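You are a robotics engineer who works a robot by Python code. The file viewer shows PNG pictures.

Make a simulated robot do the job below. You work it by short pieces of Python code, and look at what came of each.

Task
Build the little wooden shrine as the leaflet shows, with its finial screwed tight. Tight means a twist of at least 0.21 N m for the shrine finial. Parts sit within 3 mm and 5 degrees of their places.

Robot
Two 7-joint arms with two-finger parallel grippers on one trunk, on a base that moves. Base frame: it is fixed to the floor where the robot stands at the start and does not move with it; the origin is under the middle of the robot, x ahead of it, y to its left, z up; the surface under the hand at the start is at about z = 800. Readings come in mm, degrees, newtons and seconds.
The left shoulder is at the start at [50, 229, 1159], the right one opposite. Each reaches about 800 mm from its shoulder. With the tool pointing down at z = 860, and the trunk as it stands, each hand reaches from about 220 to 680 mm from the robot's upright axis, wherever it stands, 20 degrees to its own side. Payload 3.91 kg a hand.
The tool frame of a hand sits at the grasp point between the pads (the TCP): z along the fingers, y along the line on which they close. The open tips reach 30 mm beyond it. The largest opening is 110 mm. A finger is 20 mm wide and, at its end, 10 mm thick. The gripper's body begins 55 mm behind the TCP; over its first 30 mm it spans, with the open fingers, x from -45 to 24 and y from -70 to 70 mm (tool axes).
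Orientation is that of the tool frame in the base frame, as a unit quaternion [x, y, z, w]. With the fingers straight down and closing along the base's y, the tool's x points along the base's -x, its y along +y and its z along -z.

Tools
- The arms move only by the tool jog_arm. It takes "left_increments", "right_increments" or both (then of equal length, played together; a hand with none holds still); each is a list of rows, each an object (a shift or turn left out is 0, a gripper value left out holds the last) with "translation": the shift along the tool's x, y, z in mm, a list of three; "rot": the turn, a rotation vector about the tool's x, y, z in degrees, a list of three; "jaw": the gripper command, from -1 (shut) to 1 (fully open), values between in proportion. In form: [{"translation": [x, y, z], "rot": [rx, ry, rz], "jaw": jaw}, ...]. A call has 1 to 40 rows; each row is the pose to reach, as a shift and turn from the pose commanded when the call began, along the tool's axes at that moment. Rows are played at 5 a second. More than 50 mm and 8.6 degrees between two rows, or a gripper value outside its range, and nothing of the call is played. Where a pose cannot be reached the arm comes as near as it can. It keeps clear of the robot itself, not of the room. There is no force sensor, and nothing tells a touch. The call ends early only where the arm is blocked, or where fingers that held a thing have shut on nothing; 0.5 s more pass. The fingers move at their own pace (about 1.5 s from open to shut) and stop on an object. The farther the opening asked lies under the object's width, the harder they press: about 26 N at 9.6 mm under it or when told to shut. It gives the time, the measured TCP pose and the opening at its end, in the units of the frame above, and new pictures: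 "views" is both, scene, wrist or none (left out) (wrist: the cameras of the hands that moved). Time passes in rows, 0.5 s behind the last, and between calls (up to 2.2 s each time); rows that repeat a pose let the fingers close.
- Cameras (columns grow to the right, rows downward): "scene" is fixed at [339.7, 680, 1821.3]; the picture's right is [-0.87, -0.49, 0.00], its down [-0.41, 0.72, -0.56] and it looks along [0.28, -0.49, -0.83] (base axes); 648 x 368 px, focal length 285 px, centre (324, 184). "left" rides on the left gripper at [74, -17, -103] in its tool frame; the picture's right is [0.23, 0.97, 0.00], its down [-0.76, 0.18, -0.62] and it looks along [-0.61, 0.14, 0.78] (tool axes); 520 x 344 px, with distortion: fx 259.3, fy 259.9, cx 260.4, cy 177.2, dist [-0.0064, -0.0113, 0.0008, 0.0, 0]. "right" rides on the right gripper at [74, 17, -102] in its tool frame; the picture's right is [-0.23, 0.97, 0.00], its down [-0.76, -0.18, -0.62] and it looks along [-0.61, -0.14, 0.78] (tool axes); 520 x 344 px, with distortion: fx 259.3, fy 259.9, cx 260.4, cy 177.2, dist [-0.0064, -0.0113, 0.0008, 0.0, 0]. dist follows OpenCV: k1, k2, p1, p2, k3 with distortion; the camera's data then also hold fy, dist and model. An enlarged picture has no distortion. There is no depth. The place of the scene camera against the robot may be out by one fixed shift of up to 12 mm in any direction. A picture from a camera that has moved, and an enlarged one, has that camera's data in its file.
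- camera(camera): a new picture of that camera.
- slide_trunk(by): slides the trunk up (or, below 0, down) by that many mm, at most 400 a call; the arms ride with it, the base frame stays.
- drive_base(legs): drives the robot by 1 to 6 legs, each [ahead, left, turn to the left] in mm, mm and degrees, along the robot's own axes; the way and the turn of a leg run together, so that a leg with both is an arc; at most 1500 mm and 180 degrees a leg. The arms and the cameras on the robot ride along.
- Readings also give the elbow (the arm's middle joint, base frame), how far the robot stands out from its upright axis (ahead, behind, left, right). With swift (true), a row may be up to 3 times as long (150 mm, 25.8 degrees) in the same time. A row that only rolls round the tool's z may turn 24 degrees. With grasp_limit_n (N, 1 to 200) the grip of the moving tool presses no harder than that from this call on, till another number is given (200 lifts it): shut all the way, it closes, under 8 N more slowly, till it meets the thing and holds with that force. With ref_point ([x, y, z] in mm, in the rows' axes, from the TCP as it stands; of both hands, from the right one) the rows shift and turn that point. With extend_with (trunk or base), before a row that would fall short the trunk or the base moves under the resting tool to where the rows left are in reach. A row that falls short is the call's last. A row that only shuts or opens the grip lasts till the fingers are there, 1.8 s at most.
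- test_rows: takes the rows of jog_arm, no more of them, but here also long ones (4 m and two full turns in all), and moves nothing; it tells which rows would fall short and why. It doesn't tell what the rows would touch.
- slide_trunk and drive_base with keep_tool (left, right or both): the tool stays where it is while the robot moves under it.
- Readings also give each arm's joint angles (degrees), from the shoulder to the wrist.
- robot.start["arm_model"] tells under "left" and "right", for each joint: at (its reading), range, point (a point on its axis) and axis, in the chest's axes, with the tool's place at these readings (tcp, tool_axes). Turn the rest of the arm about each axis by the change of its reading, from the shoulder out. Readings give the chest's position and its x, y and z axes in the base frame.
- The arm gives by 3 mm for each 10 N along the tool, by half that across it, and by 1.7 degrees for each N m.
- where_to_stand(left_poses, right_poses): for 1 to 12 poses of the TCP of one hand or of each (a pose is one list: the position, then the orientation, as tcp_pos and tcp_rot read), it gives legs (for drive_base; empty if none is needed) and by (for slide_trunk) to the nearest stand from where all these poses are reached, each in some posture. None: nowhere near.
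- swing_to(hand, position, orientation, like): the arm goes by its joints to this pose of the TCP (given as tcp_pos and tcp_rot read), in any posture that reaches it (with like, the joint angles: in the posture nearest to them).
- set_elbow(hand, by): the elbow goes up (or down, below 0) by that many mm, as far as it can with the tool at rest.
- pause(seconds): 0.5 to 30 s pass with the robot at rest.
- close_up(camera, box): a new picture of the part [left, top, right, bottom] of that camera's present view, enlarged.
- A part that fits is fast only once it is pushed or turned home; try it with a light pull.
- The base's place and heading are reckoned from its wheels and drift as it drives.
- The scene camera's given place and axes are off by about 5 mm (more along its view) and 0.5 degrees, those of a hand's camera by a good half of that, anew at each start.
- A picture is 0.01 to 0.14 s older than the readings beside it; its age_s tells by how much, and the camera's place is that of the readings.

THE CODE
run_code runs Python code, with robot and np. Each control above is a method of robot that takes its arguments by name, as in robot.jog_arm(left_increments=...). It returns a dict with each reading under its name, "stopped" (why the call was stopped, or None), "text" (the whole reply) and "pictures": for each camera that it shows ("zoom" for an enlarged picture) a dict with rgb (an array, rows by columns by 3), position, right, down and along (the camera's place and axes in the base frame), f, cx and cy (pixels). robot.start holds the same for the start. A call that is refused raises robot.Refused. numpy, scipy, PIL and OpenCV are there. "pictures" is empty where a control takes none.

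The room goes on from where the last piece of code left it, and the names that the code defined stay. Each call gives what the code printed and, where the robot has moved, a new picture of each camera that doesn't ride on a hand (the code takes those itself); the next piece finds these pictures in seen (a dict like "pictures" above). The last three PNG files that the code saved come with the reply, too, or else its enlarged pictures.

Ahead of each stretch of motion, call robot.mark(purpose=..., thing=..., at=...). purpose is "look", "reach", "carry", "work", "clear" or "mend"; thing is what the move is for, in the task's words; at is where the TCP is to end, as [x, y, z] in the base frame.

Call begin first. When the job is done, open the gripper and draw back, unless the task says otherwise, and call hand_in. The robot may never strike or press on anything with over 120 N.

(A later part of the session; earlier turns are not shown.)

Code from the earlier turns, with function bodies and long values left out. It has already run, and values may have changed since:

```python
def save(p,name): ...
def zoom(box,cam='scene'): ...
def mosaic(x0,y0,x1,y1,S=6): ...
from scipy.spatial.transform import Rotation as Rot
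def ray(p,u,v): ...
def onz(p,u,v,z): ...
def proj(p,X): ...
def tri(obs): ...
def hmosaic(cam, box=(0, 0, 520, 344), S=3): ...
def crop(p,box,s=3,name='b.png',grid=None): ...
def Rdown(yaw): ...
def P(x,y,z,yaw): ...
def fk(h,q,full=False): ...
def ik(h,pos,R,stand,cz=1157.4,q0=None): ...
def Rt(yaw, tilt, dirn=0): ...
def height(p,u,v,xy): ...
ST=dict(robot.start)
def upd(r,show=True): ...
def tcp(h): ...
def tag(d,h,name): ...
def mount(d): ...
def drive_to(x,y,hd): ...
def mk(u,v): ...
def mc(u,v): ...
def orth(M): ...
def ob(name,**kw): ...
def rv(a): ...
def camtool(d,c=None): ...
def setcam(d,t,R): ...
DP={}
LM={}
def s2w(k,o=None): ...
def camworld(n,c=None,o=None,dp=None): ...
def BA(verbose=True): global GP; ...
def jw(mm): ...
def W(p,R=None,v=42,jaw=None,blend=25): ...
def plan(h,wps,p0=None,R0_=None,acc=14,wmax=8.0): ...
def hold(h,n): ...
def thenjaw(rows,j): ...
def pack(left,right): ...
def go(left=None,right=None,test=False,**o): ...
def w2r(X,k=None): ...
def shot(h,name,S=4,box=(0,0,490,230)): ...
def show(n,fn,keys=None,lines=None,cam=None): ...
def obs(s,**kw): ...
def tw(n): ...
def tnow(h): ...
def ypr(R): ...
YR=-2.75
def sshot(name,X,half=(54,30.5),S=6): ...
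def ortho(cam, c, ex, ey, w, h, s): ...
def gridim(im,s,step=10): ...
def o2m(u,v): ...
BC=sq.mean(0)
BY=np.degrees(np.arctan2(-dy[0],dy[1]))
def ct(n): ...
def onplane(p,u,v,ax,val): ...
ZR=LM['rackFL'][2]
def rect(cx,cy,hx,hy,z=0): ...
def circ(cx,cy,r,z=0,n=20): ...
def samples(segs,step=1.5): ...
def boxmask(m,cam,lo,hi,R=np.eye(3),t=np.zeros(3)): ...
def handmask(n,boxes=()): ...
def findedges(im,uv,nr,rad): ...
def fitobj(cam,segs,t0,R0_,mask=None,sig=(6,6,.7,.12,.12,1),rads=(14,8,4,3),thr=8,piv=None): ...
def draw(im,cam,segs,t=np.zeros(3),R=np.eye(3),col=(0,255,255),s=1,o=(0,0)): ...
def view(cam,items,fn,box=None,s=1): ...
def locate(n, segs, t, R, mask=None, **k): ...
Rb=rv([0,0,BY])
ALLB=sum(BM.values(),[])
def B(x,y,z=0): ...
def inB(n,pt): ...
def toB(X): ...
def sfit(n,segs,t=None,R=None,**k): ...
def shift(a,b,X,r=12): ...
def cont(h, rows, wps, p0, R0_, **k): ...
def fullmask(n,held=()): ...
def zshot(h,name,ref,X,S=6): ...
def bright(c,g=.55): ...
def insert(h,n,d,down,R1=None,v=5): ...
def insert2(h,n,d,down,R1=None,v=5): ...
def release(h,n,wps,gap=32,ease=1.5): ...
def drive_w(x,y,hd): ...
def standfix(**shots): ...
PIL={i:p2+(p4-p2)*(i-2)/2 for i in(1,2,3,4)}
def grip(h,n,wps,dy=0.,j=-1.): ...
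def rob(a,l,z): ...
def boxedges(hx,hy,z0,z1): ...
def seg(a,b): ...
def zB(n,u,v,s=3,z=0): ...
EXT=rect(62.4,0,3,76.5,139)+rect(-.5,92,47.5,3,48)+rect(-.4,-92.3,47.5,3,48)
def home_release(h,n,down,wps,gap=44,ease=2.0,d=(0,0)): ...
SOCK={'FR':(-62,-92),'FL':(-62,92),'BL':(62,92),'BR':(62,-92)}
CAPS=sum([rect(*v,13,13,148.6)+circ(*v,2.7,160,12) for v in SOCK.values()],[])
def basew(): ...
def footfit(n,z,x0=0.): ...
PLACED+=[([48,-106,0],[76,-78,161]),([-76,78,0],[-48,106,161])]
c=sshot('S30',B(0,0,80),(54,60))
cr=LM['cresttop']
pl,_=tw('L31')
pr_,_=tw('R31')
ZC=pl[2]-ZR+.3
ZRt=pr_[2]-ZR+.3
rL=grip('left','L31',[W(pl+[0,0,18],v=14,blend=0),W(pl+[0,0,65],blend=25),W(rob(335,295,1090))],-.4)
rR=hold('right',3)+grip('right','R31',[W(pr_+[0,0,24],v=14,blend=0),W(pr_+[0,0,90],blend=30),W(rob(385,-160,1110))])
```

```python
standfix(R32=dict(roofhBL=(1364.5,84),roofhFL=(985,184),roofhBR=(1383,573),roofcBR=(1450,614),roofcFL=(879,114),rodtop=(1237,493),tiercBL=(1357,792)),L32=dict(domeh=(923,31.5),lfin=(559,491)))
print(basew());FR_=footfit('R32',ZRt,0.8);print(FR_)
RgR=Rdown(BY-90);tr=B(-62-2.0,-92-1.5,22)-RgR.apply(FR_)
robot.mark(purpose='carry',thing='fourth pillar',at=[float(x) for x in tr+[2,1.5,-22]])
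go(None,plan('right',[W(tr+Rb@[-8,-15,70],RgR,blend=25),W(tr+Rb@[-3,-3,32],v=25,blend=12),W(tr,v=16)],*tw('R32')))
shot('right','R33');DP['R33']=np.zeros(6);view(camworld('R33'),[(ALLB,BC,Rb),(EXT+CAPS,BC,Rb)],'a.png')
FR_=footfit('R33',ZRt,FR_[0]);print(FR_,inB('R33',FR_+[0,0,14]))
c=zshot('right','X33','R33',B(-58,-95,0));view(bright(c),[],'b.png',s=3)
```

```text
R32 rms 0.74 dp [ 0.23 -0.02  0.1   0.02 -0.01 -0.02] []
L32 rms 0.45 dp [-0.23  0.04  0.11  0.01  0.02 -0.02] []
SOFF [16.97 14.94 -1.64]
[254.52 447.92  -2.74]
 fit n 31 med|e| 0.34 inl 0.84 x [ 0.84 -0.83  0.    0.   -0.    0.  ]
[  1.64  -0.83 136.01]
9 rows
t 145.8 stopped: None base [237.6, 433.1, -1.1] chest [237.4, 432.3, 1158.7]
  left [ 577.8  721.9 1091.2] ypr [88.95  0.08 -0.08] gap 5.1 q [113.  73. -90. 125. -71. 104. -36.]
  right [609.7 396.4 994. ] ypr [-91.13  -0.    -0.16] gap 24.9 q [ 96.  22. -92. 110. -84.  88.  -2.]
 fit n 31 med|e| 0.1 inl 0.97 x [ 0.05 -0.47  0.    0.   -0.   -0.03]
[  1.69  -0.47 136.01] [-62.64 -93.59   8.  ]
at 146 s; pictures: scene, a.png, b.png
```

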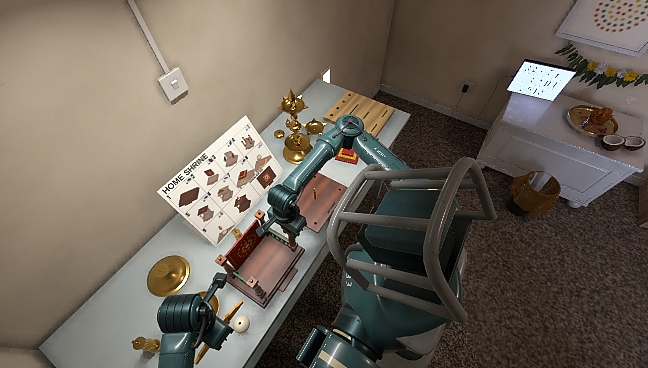

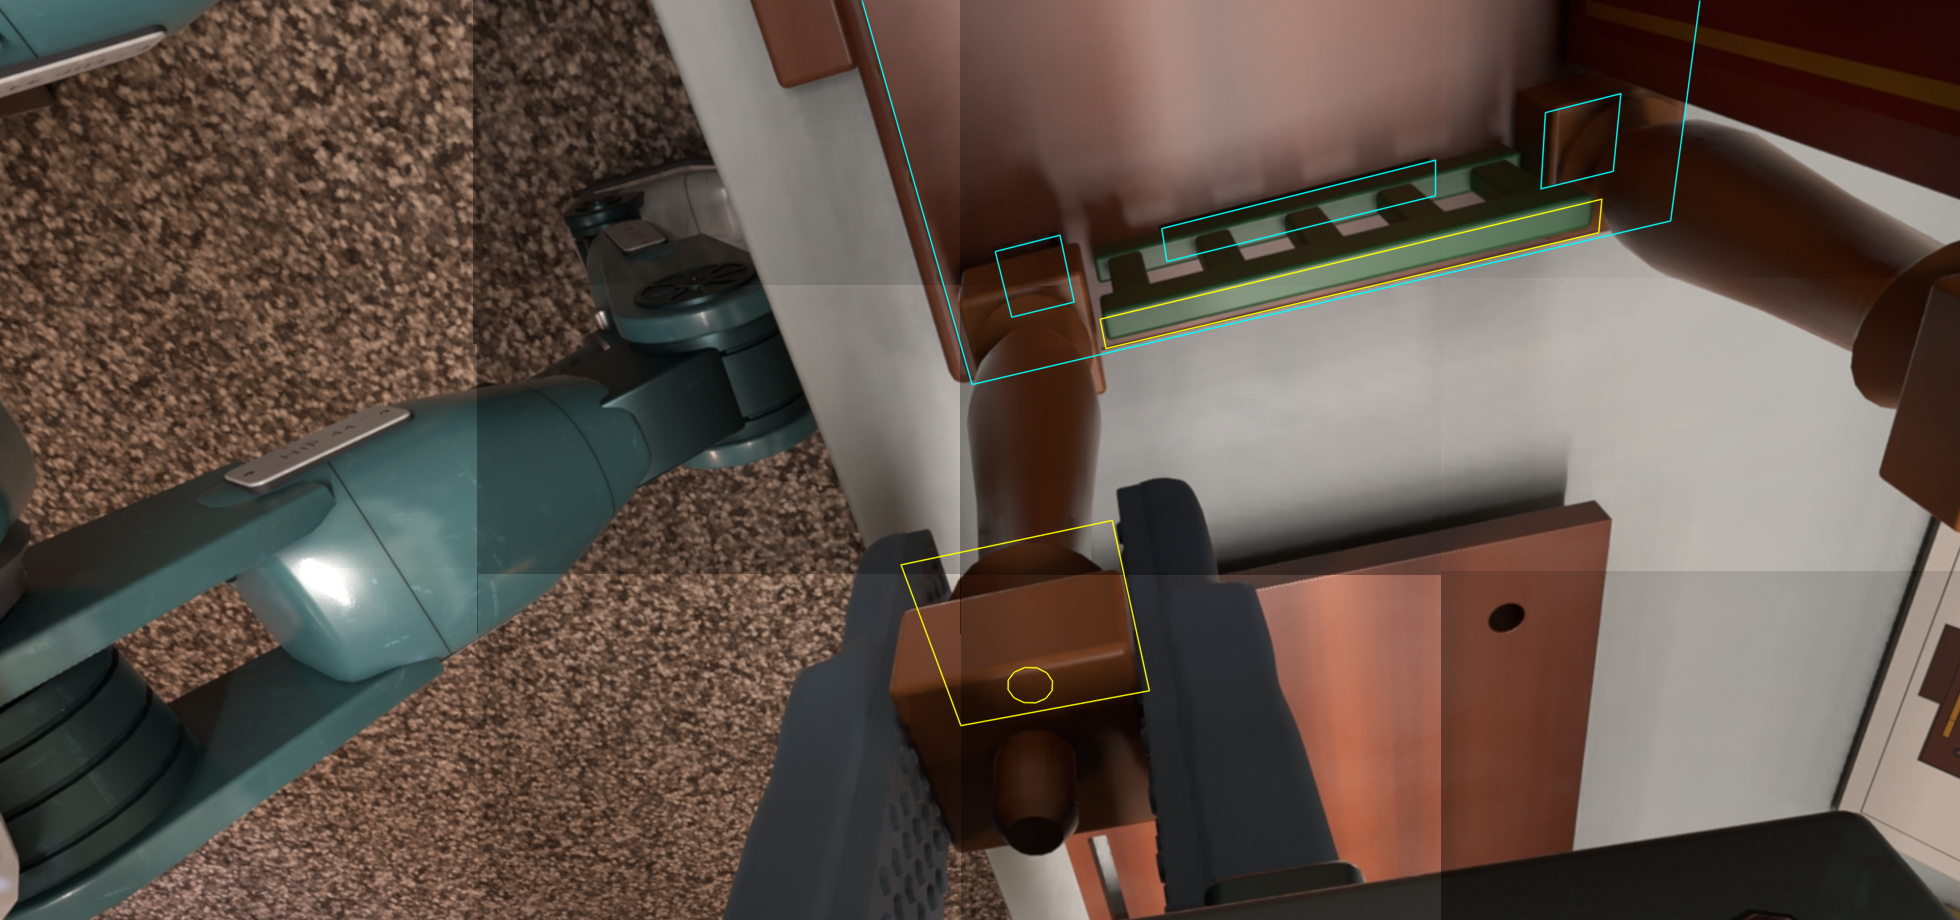

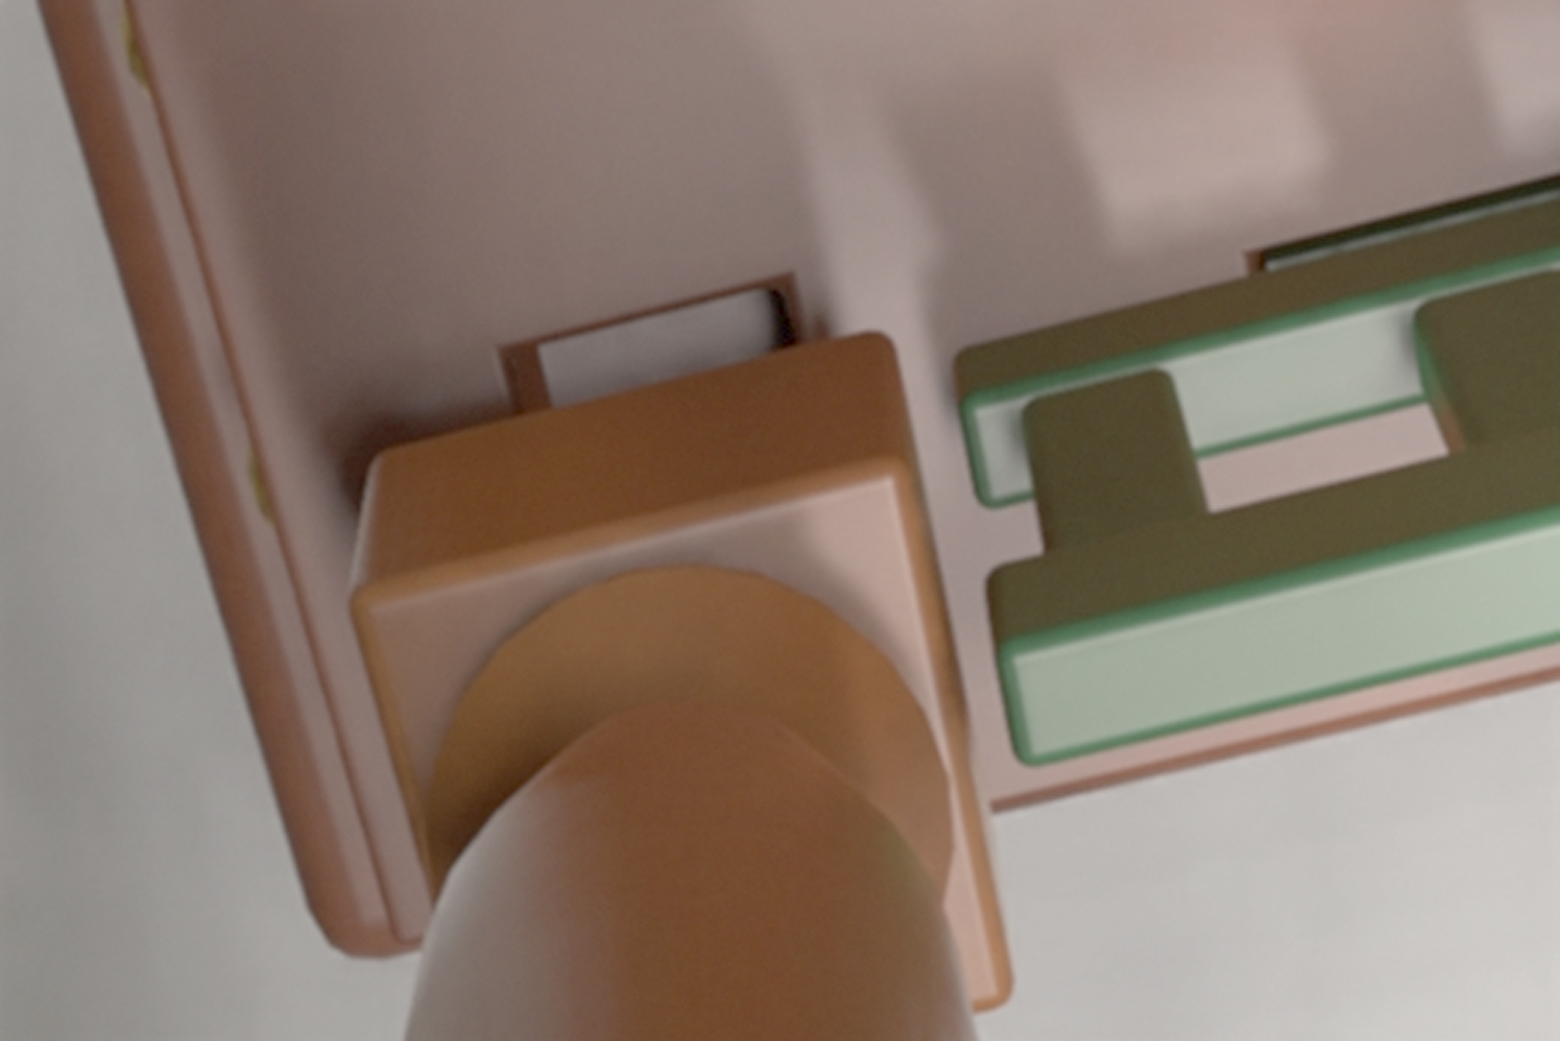

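```python
def tz(n,u,v,z,s=3): return onz(ct(n),(u+.5)/s-.5,(v+.5)/s-.5,z)
yl,yr_,xf=tz('X33',389,750,ZRt-22)[1]+12.85,tz('X33',1005,930,ZRt-20)[1]-13,tz('X33',640,385,ZRt)[0]-12.8;print(yl,yr_,xf)
FR_=np.array([(xf+FR_[0])/2,((yl+yr_)/2+FR_[1])/2,ZRt])
a,b=zB('X33',497,347),zB('X33',793,272);print(a,b)
sc=(a+b)/2-[0,abs(a[0]-b[0])/2,0];dr=sc-inB('R33',FR_+[0,0,14]);print(dr)
DP['R33'][:2]+=(np.array([-62,-92,0])-sc)[:2]
robot.mark(purpose='work',thing='fourth pillar',at=[625,404,972])
go(None,insert2('right','R33',[dr[0],dr[1]+.1,-4],9))
shot('right','R34');DP['R34']=DP['R33'].copy();print(footfit('R34',ZRt,FR_[0]),inB('R34',FR_+[0,0,14]))
c=zshot('right','X34','R34',B(-58,-95,0));view(bright(c),[(ALLB,BC,Rb)],'b.png',s=2);show('R34','a.png')
```

```text
-0.24605683143923152 -0.4051268549603151 1.691761574191144
[-70.44 -82.95   0.  ] [-54.6  -82.95   0.  ]
[ 0.05  2.71 -8.  ]
6 rows
t 147.2 stopped: None base [237.6, 433.1, -1.1] chest [237.3, 432.2, 1158.7]
  left [ 577.7  721.7 1091.2] ypr [88.95  0.    0.  ] gap 5.1 q [113.  73. -90. 125. -71. 104. -36.]
  right [609.  397.9 980.6] ypr [-91.13  -0.24  -0.08] gap 24.9 q [ 95.  22. -93. 110. -86.  88.  -2.]
 fit n 31 med|e| 0.07 inl 0.94 x [-0.13 -0.45  0.    0.   -0.   -0.02]
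[  1.56  -0.45 136.01] [-62.54 -93.85  -5.41]
at 147 s; pictures: scene, b.png, a.png
```

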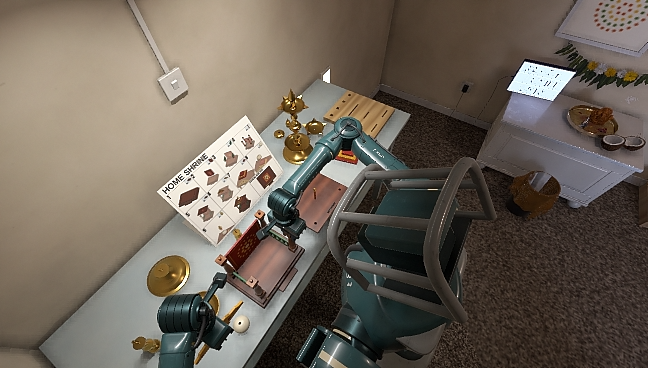

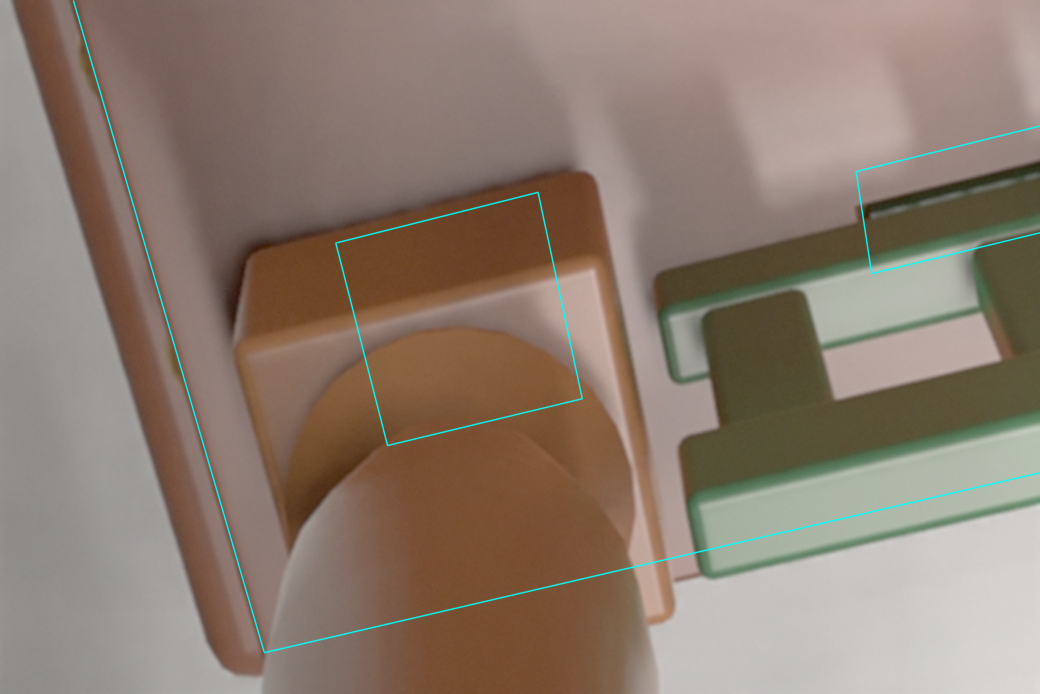

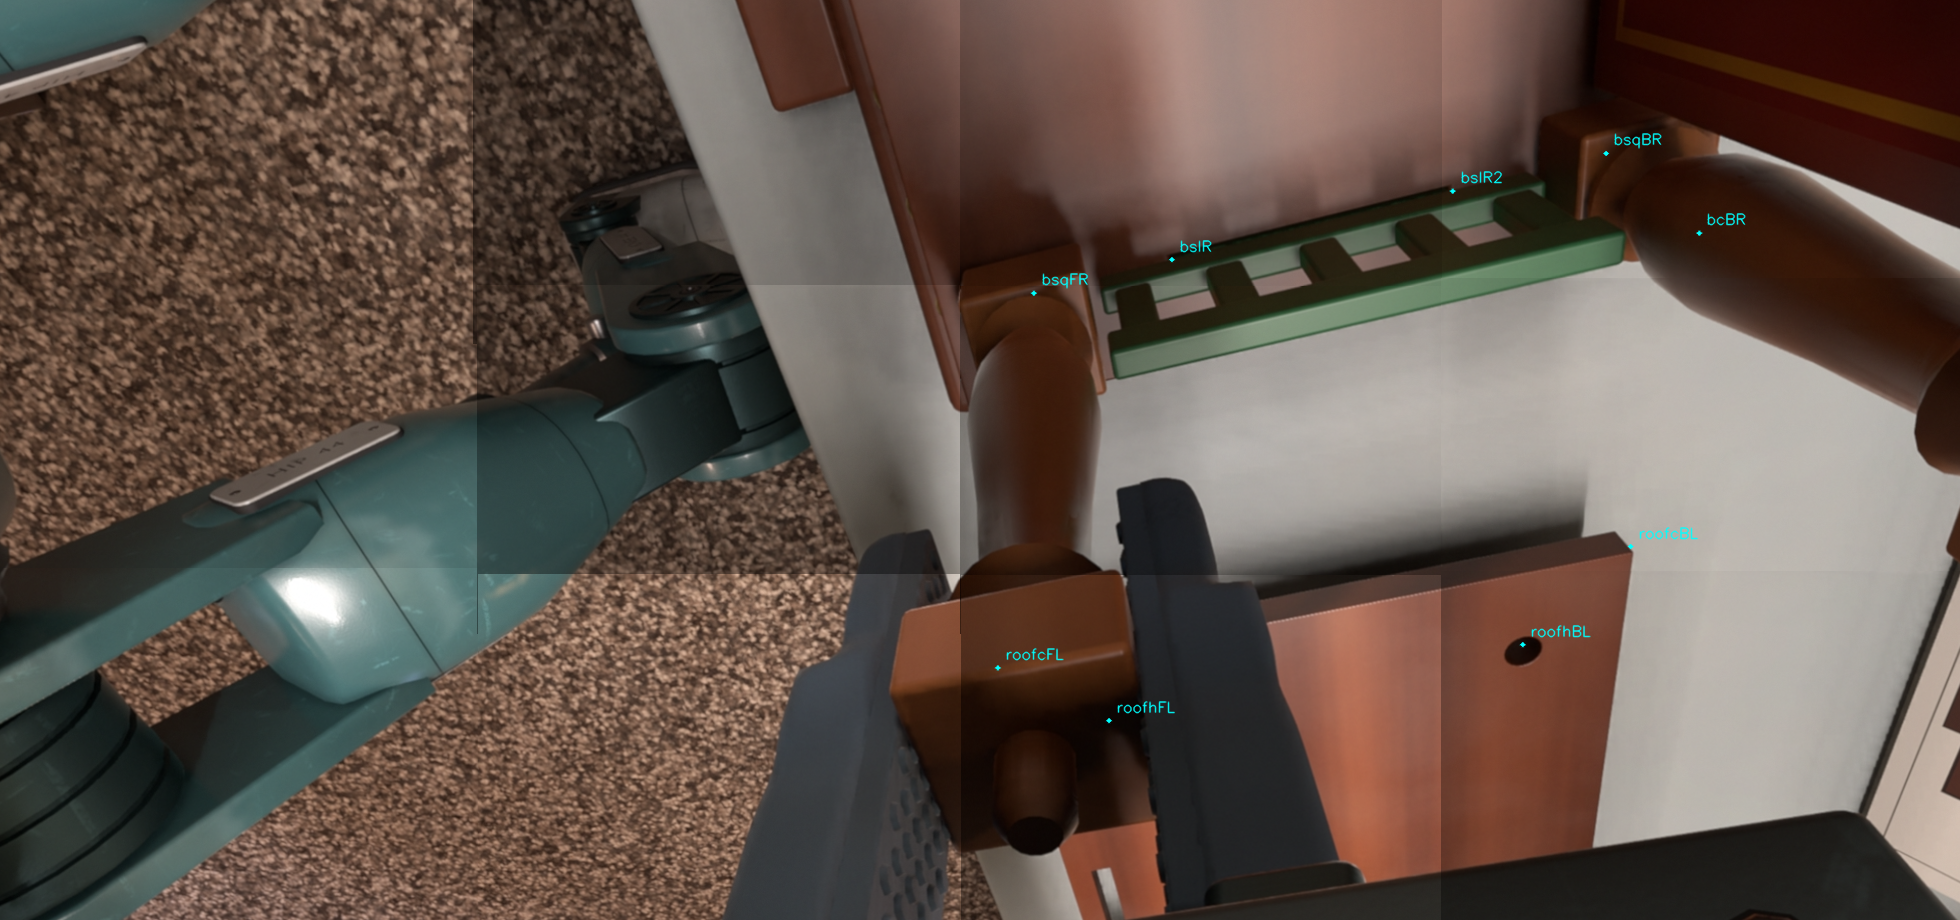

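```python
print(zB('X34',856,207,2)-zB('X33',1243,253))
DP['R34'][1]+=2.2
p,R=tw('R34');rod=LM['rodtop']
robot.mark(purpose='reach',thing='roof (fourth pillar pressed home and let go)',at=[float(rod[0]),float(rod[1]),880])
rows=home_release('right','R34',12.3,[W(p+[0,0,76],v=35,blend=18),W([rod[0],rod[1],985],YR-90,jaw=jw(34),blend=30),W([rod[0],rod[1],880],v=25,jaw=jw(30))],d=(0,-.2))
go(None,rows)
PLACED.append(([-76,-106,0],[-48,-78,161]))
c=sshot('S35',B(0,0,80),(54,60));view(c,[(EXT+CAPS,BC,Rb)],'c.png',s=2)
shot('right','R35');show('R35','a.png')
PEG={}
for k,v in SOCK.items():
    F=fitobj(c,rect(*v,12.8,12.8,148.6),BC,Rb,rads=(3,2,2),sig=(2,2,.001,.001,.001,.001));PEG[k]=toB(F['t'])[:2]
print(PEG)
```

```text
[ 0.53 -3.34  0.  ]
21 rows
t 152.0 stopped: None base [237.6, 433.1, -1.1] chest [237.3, 432.3, 1158.8]
  left [ 577.8  721.8 1091.3] ypr [88.95  0.    0.  ] gap 5.1 q [113.  73. -90. 125. -71. 104. -36.]
  right [659.5 175.9 878.7] ypr [-91.13   0.16   0.16] gap 31.0 q [ 83.  56. -98. 109. -98.  78. -36.]
 fit n 68 med|e| 0.2 inl 1.0 x [ 0.5  -0.21 -0.    0.    0.    0.  ]
 fit n 68 med|e| 0.87 inl 0.63 x [ 0.4  -0.37 -0.    0.    0.   -0.  ]
 fit n 68 med|e| 0.28 inl 0.78 x [ 0.35  0.24  0.   -0.    0.   -0.  ]
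 fit n 68 med|e| 0.12 inl 0.99 x [ 0.1  -0.84  0.    0.    0.   -0.  ]
{'FR': array([ 0.51, -0.18]), 'FL': array([ 0.41, -0.35]), 'BL': array([0.34, 0.25]), 'BR': array([ 0.14, -0.84])}
at 152 s; pictures: scene, c.png, a.png
```

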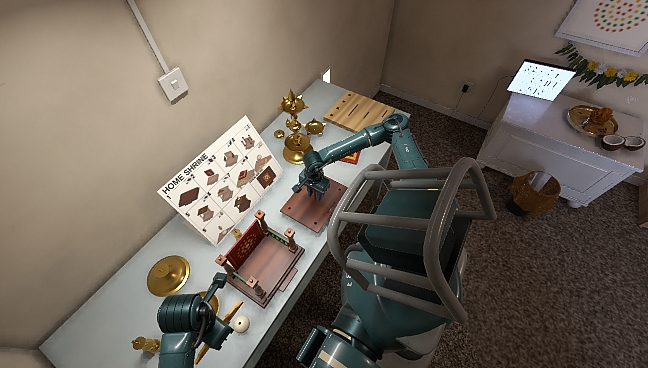

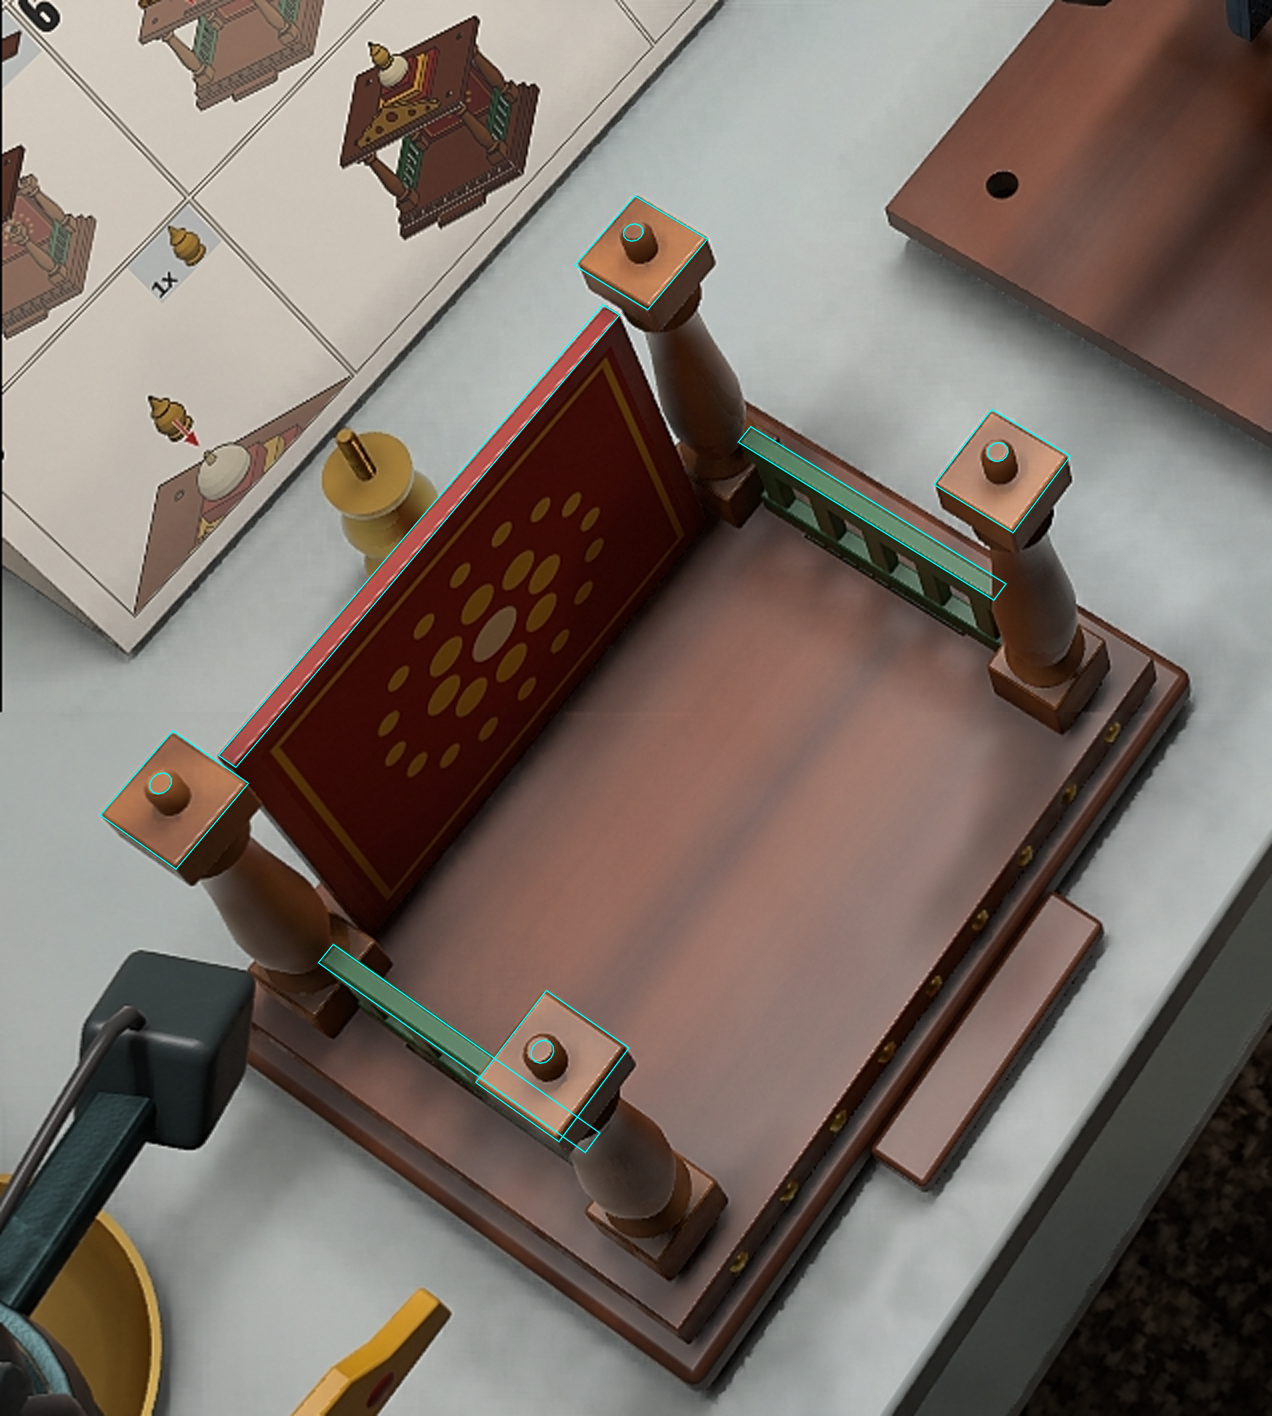

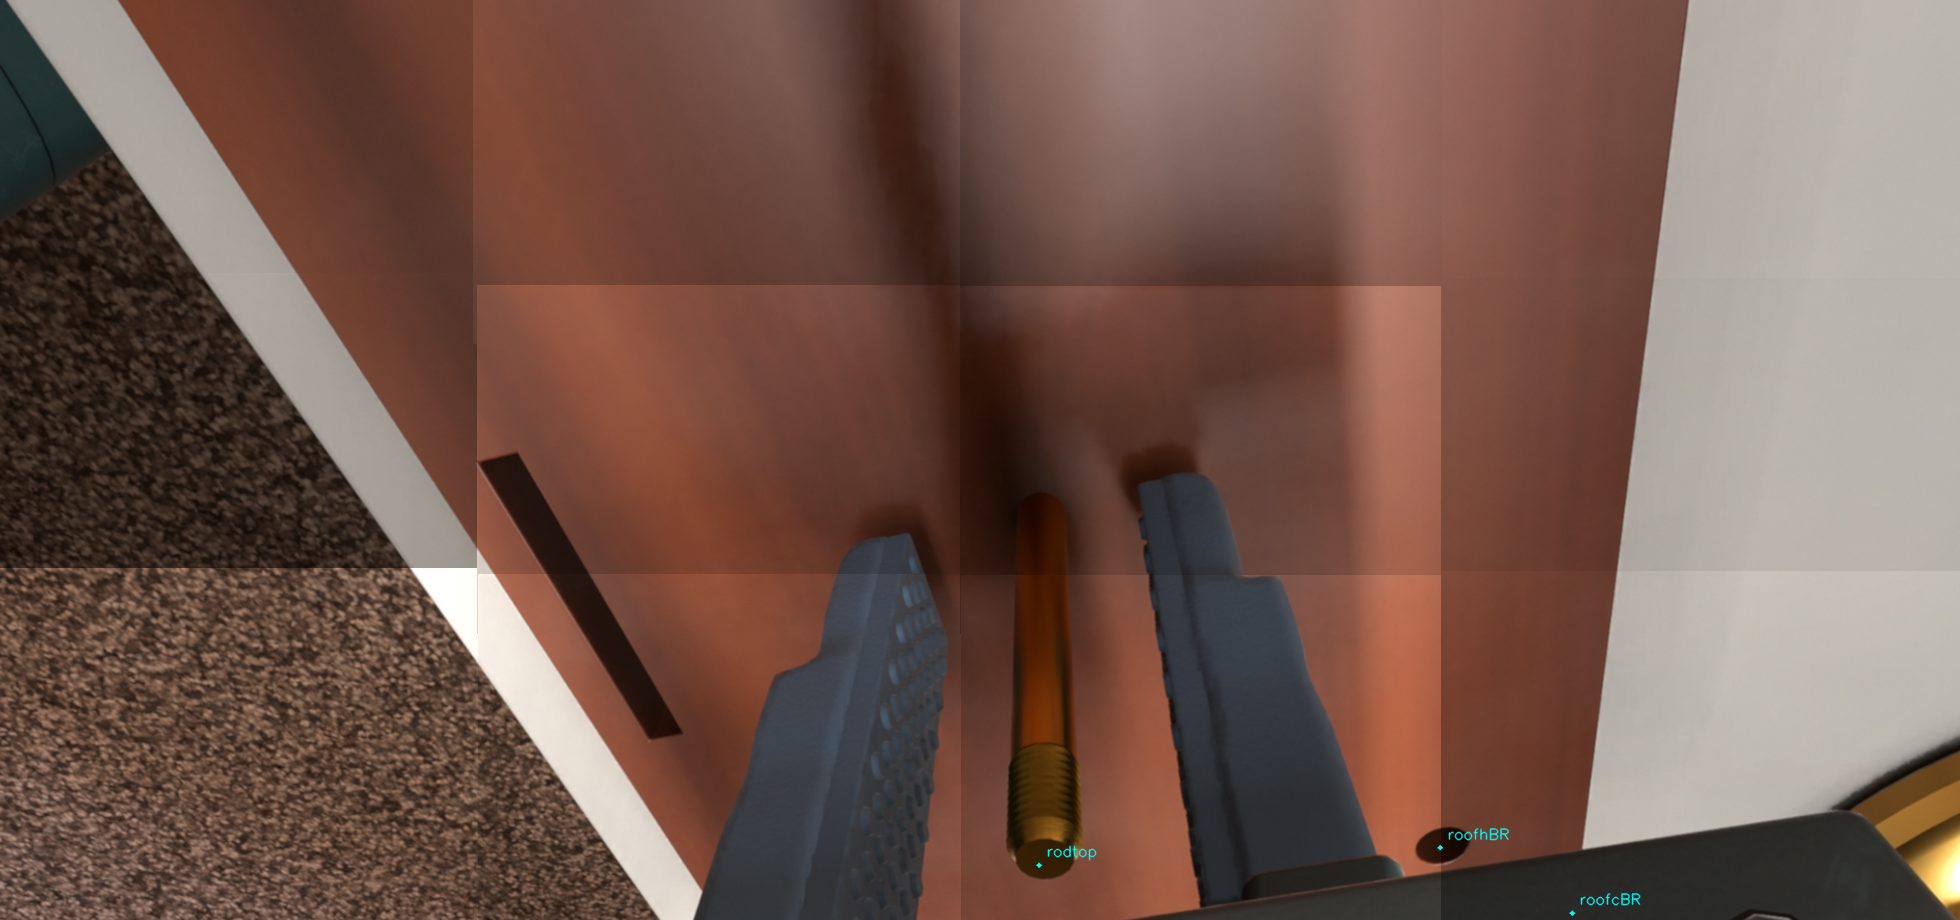

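```python
p,R=tw('R35');ZRF=LM['roofhBL'][2];zq=p[2]-ZRF+.4;rt=onz(ct('R35'),1044,858,zq-74);print(zq,rt)
hq=np.array([LM['roofh'+k] for k in('FR','FL','BL','BR')]);dy=hq[1]+hq[2]-hq[0]-hq[3];RY=np.degrees(np.arctan2(-dy[0],dy[1]));RC=hq.mean(0);print(RC,RY,ypr(R))
print('slot',[(onz(camworld('R19'),*uv,ZRF)-RC)@rv([0,0,RY]) for uv in[(389,279),(582,232),(593,258),(404,304)]])
Rg=Rot.from_euler('z',BY-RY,degrees=True)*R;ROOFT=np.array([rt[0],0,zq]);tgt=B(0.3,-0.3,174+12)-Rg.apply(ROOFT)
rows=grip('right','R35',[W(p+[0,0,15],v=12,blend=0),W([p[0]+3,p[1]+10,1105],v=36,blend=45),W([tgt[0],tgt[1],1105],Rg,v=36,blend=18),W(tgt,v=16)],rt[1])
go(None,rows,test=True)
robot.mark(purpose='carry',thing='roof',at=[float(x) for x in tgt-[0,0,25.4]])
go(None,rows)
shot('right','R36')
ROOF=rect(0,0,90,120)+sum([circ(*v,5.3) for v in SOCK.values()],[])+rect(-77,0,3.6,30)
p,R=tw('R36');Rroof=(R*Rg.inv()).as_matrix()@Rb;troof=p+R.apply(ROOFT)
view(camworld('R36'),[(ROOF,troof,Rroof)],'a.png')
c=sshot('S36',B(0,0,150),(54,60));view(c,[(ROOF,troof,Rroof),(CAPS,BC,Rb)],'c.png',s=2)
```

```text
47.60993029746785 [ -0.55   0.43 -26.39]
[668.74 177.86 831.49] -2.59129797636617 [-92.77   0.16   0.16]
slot [array([-81.3 , -28.86,   0.  ]), array([-81.05,  28.85,   0.  ]), array([-74.31,  28.55,   0.  ]), array([-74.39, -28.81,   0.  ])]
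23 rows: every row is in reach
23 rows
t 157.5 stopped: None base [237.6, 433.1, -1.1] chest [237.6, 432.3, 1158.3]
  left [ 578.   721.8 1091.1] ypr [88.95  0.08 -0.08] gap 5.1 q [113.  73. -90. 125. -71. 104. -36.]
  right [ 673.3  490.  1069.6] ypr [-91.13   0.16   0.16] gap 7.2 q [104.   3. -89.  80. -76.  93. -12.]
at 157 s; pictures: scene, a.png, c.png
```

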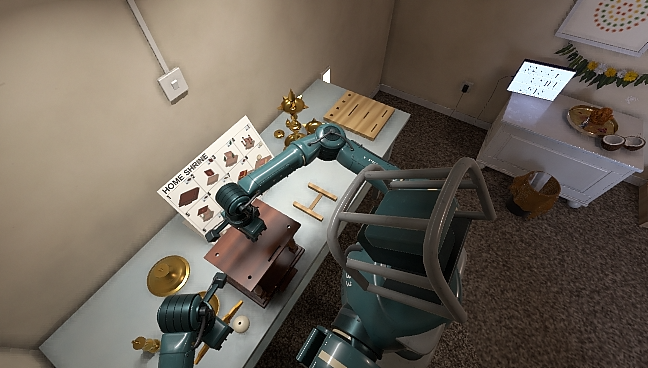

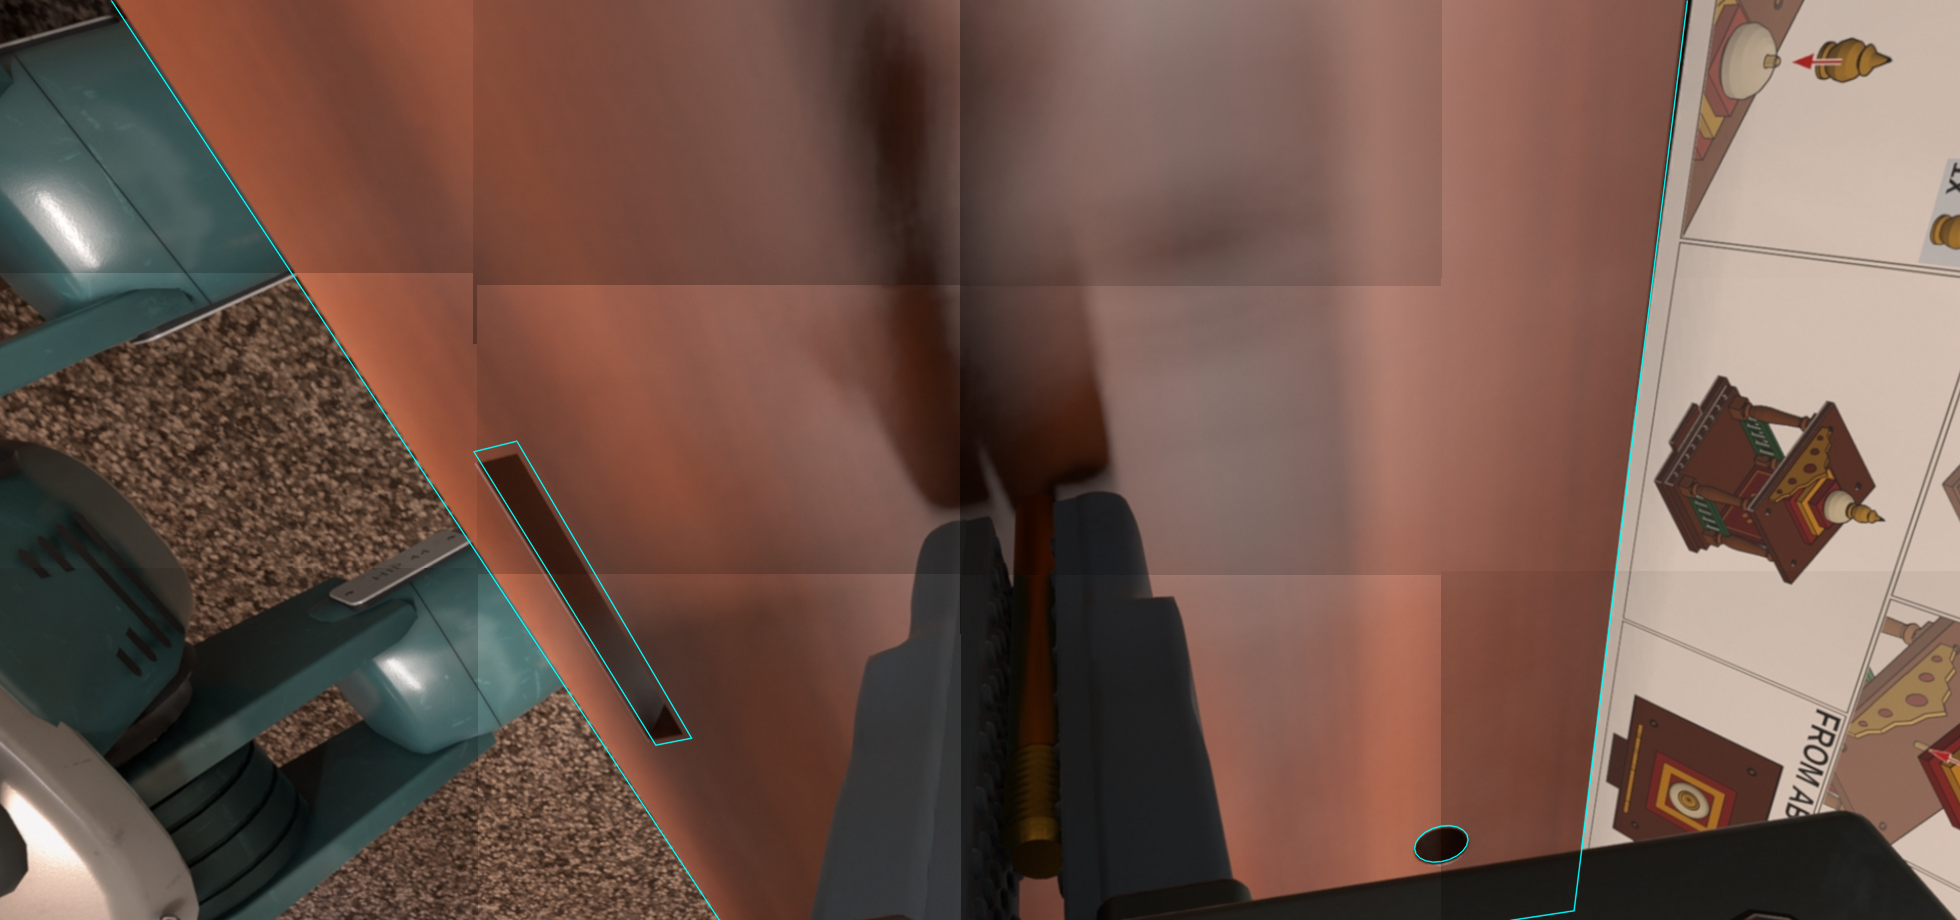

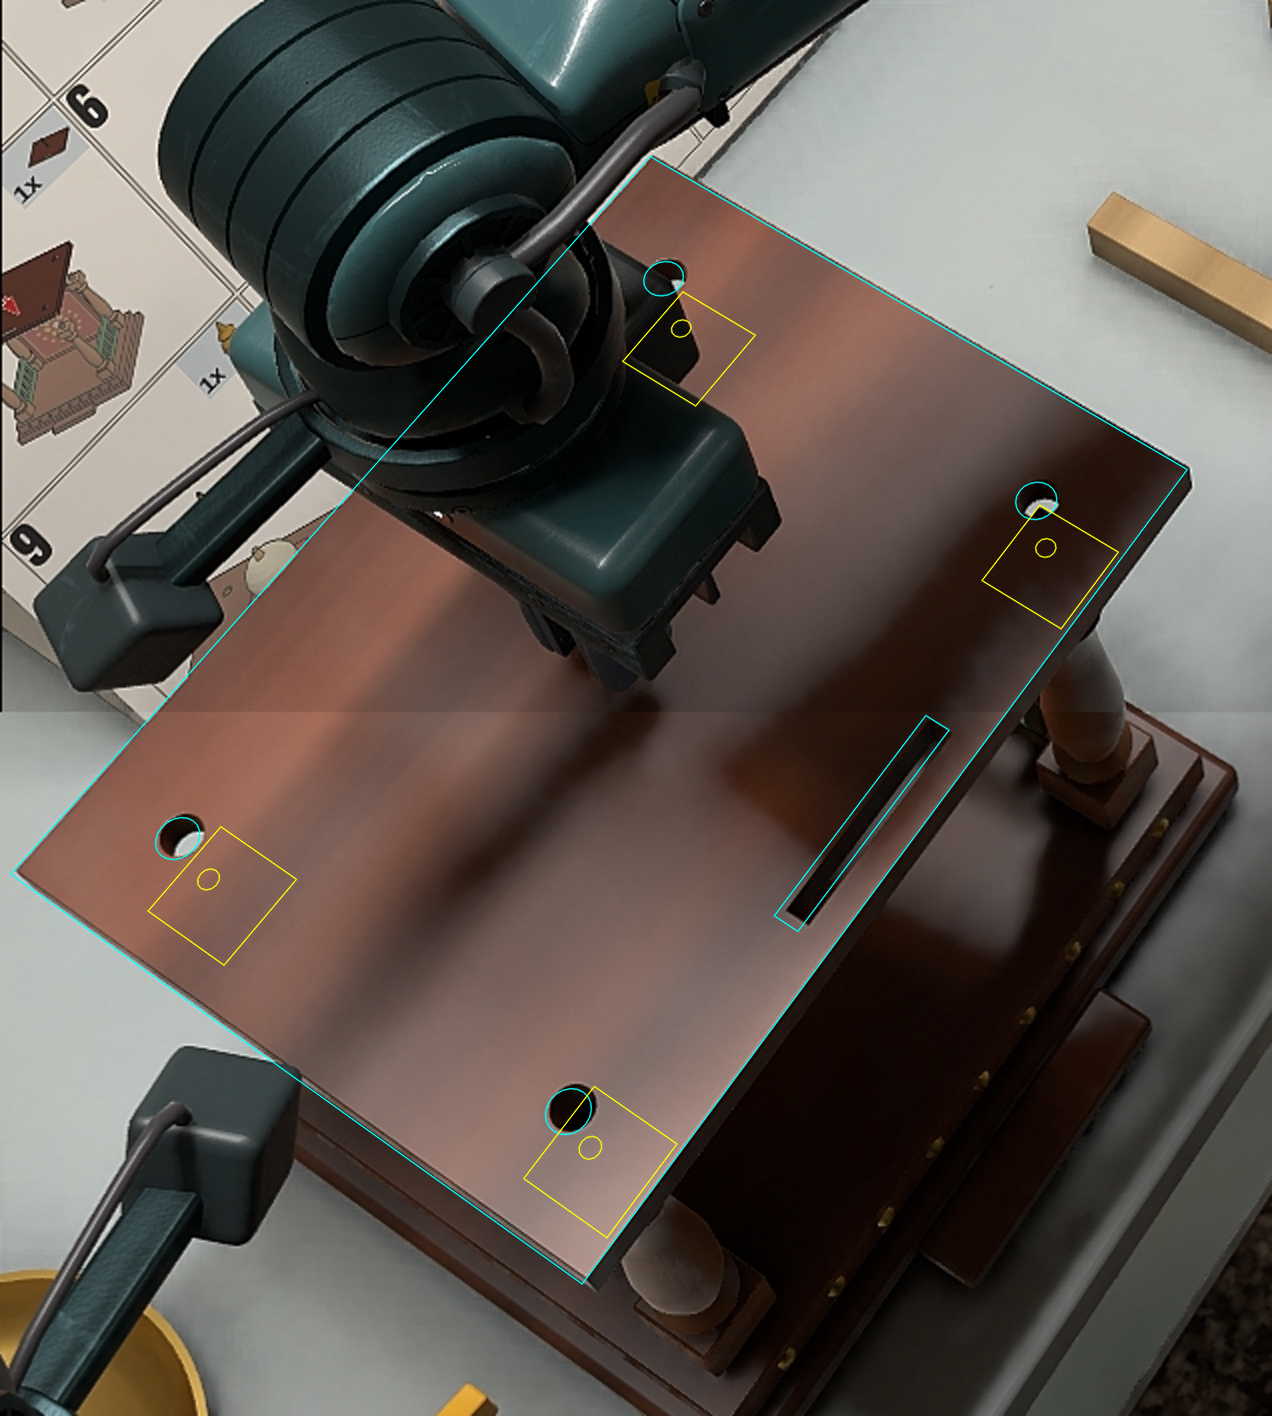

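```python
RH=sum([circ(*SOCK[k],5.3,n=30) for k in('FR','FL','BL')],[]);RSLOT=rect(-77.8,0,3.5,28.8)
ROOF=rect(0,0,90,120)+sum([circ(*v,5.3) for v in SOCK.values()],[])+RSLOT
RFIT=RH+seg([90,40,0],[90,118,0])+seg([88,-120,0],[-88,-120,0])
F=fitobj(c,RFIT,troof,Rroof,rads=(4,2,2),sig=(3,3,.5,.1,.1,.5));tb=toB(F['t']);eb=Rot.from_matrix(Rb.T@F['R']).as_rotvec(degrees=True);print(tb,eb,toB(troof))
p,R=tw('R36');R1=Rot.from_euler('z',-eb[2],degrees=True)*R
robot.mark(purpose='work',thing='roof',at=[692,493,1044])
go(None,insert2('right','R36',[0.35-tb[0],-0.3-tb[1],-9],tb[2]-9-160.6+2.5,R1,v=4))
shot('right','R37');p,R=tw('R37');Rroof=(R*Rg.inv()).as_matrix()@Rb;troof=p+R.apply(ROOFT)
c=sshot('S37',B(0,0,150),(54,60));F=fitobj(c,RFIT,troof,Rroof,rads=(4,2,2),sig=(3,3,.7,.2,.2,.5));print(toB(F['t']),Rot.from_matrix(Rb.T@F['R']).as_rotvec(degrees=True),toB(troof))
view(c,[],'c.png',s=2)
```

```text
fit n 174 med|e| 0.15 inl 0.99 x [-0.22 -1.07 -0.25  0.04 -0.01  0.02]
[  0.15  -2.07 185.75] [ 0.04 -0.01  0.08] [  0.32  -0.99 186.  ]
10 rows
t 159.9 stopped: None base [237.6, 433.1, -1.1] chest [237.3, 432.4, 1158.4]
  left [ 577.7  721.9 1091.1] ypr [88.95  0.08 -0.08] gap 5.1 q [113.  73. -90. 125. -71. 104. -36.]
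  right [ 671.7  492.9 1046.1] ypr [-91.13   0.24   0.08] gap 7.2 q [102.   2. -91.  81. -78.  91. -12.]
 fit n 174 med|e| 0.14 inl 0.99 x [ 1.16 -1.56 -0.46  0.06  0.01  0.01]
[ -0.16   0.44 162.04] [0.14 0.09 0.06] [ -1.4    1.95 162.5 ]
at 160 s; pictures: scene, c.png
```

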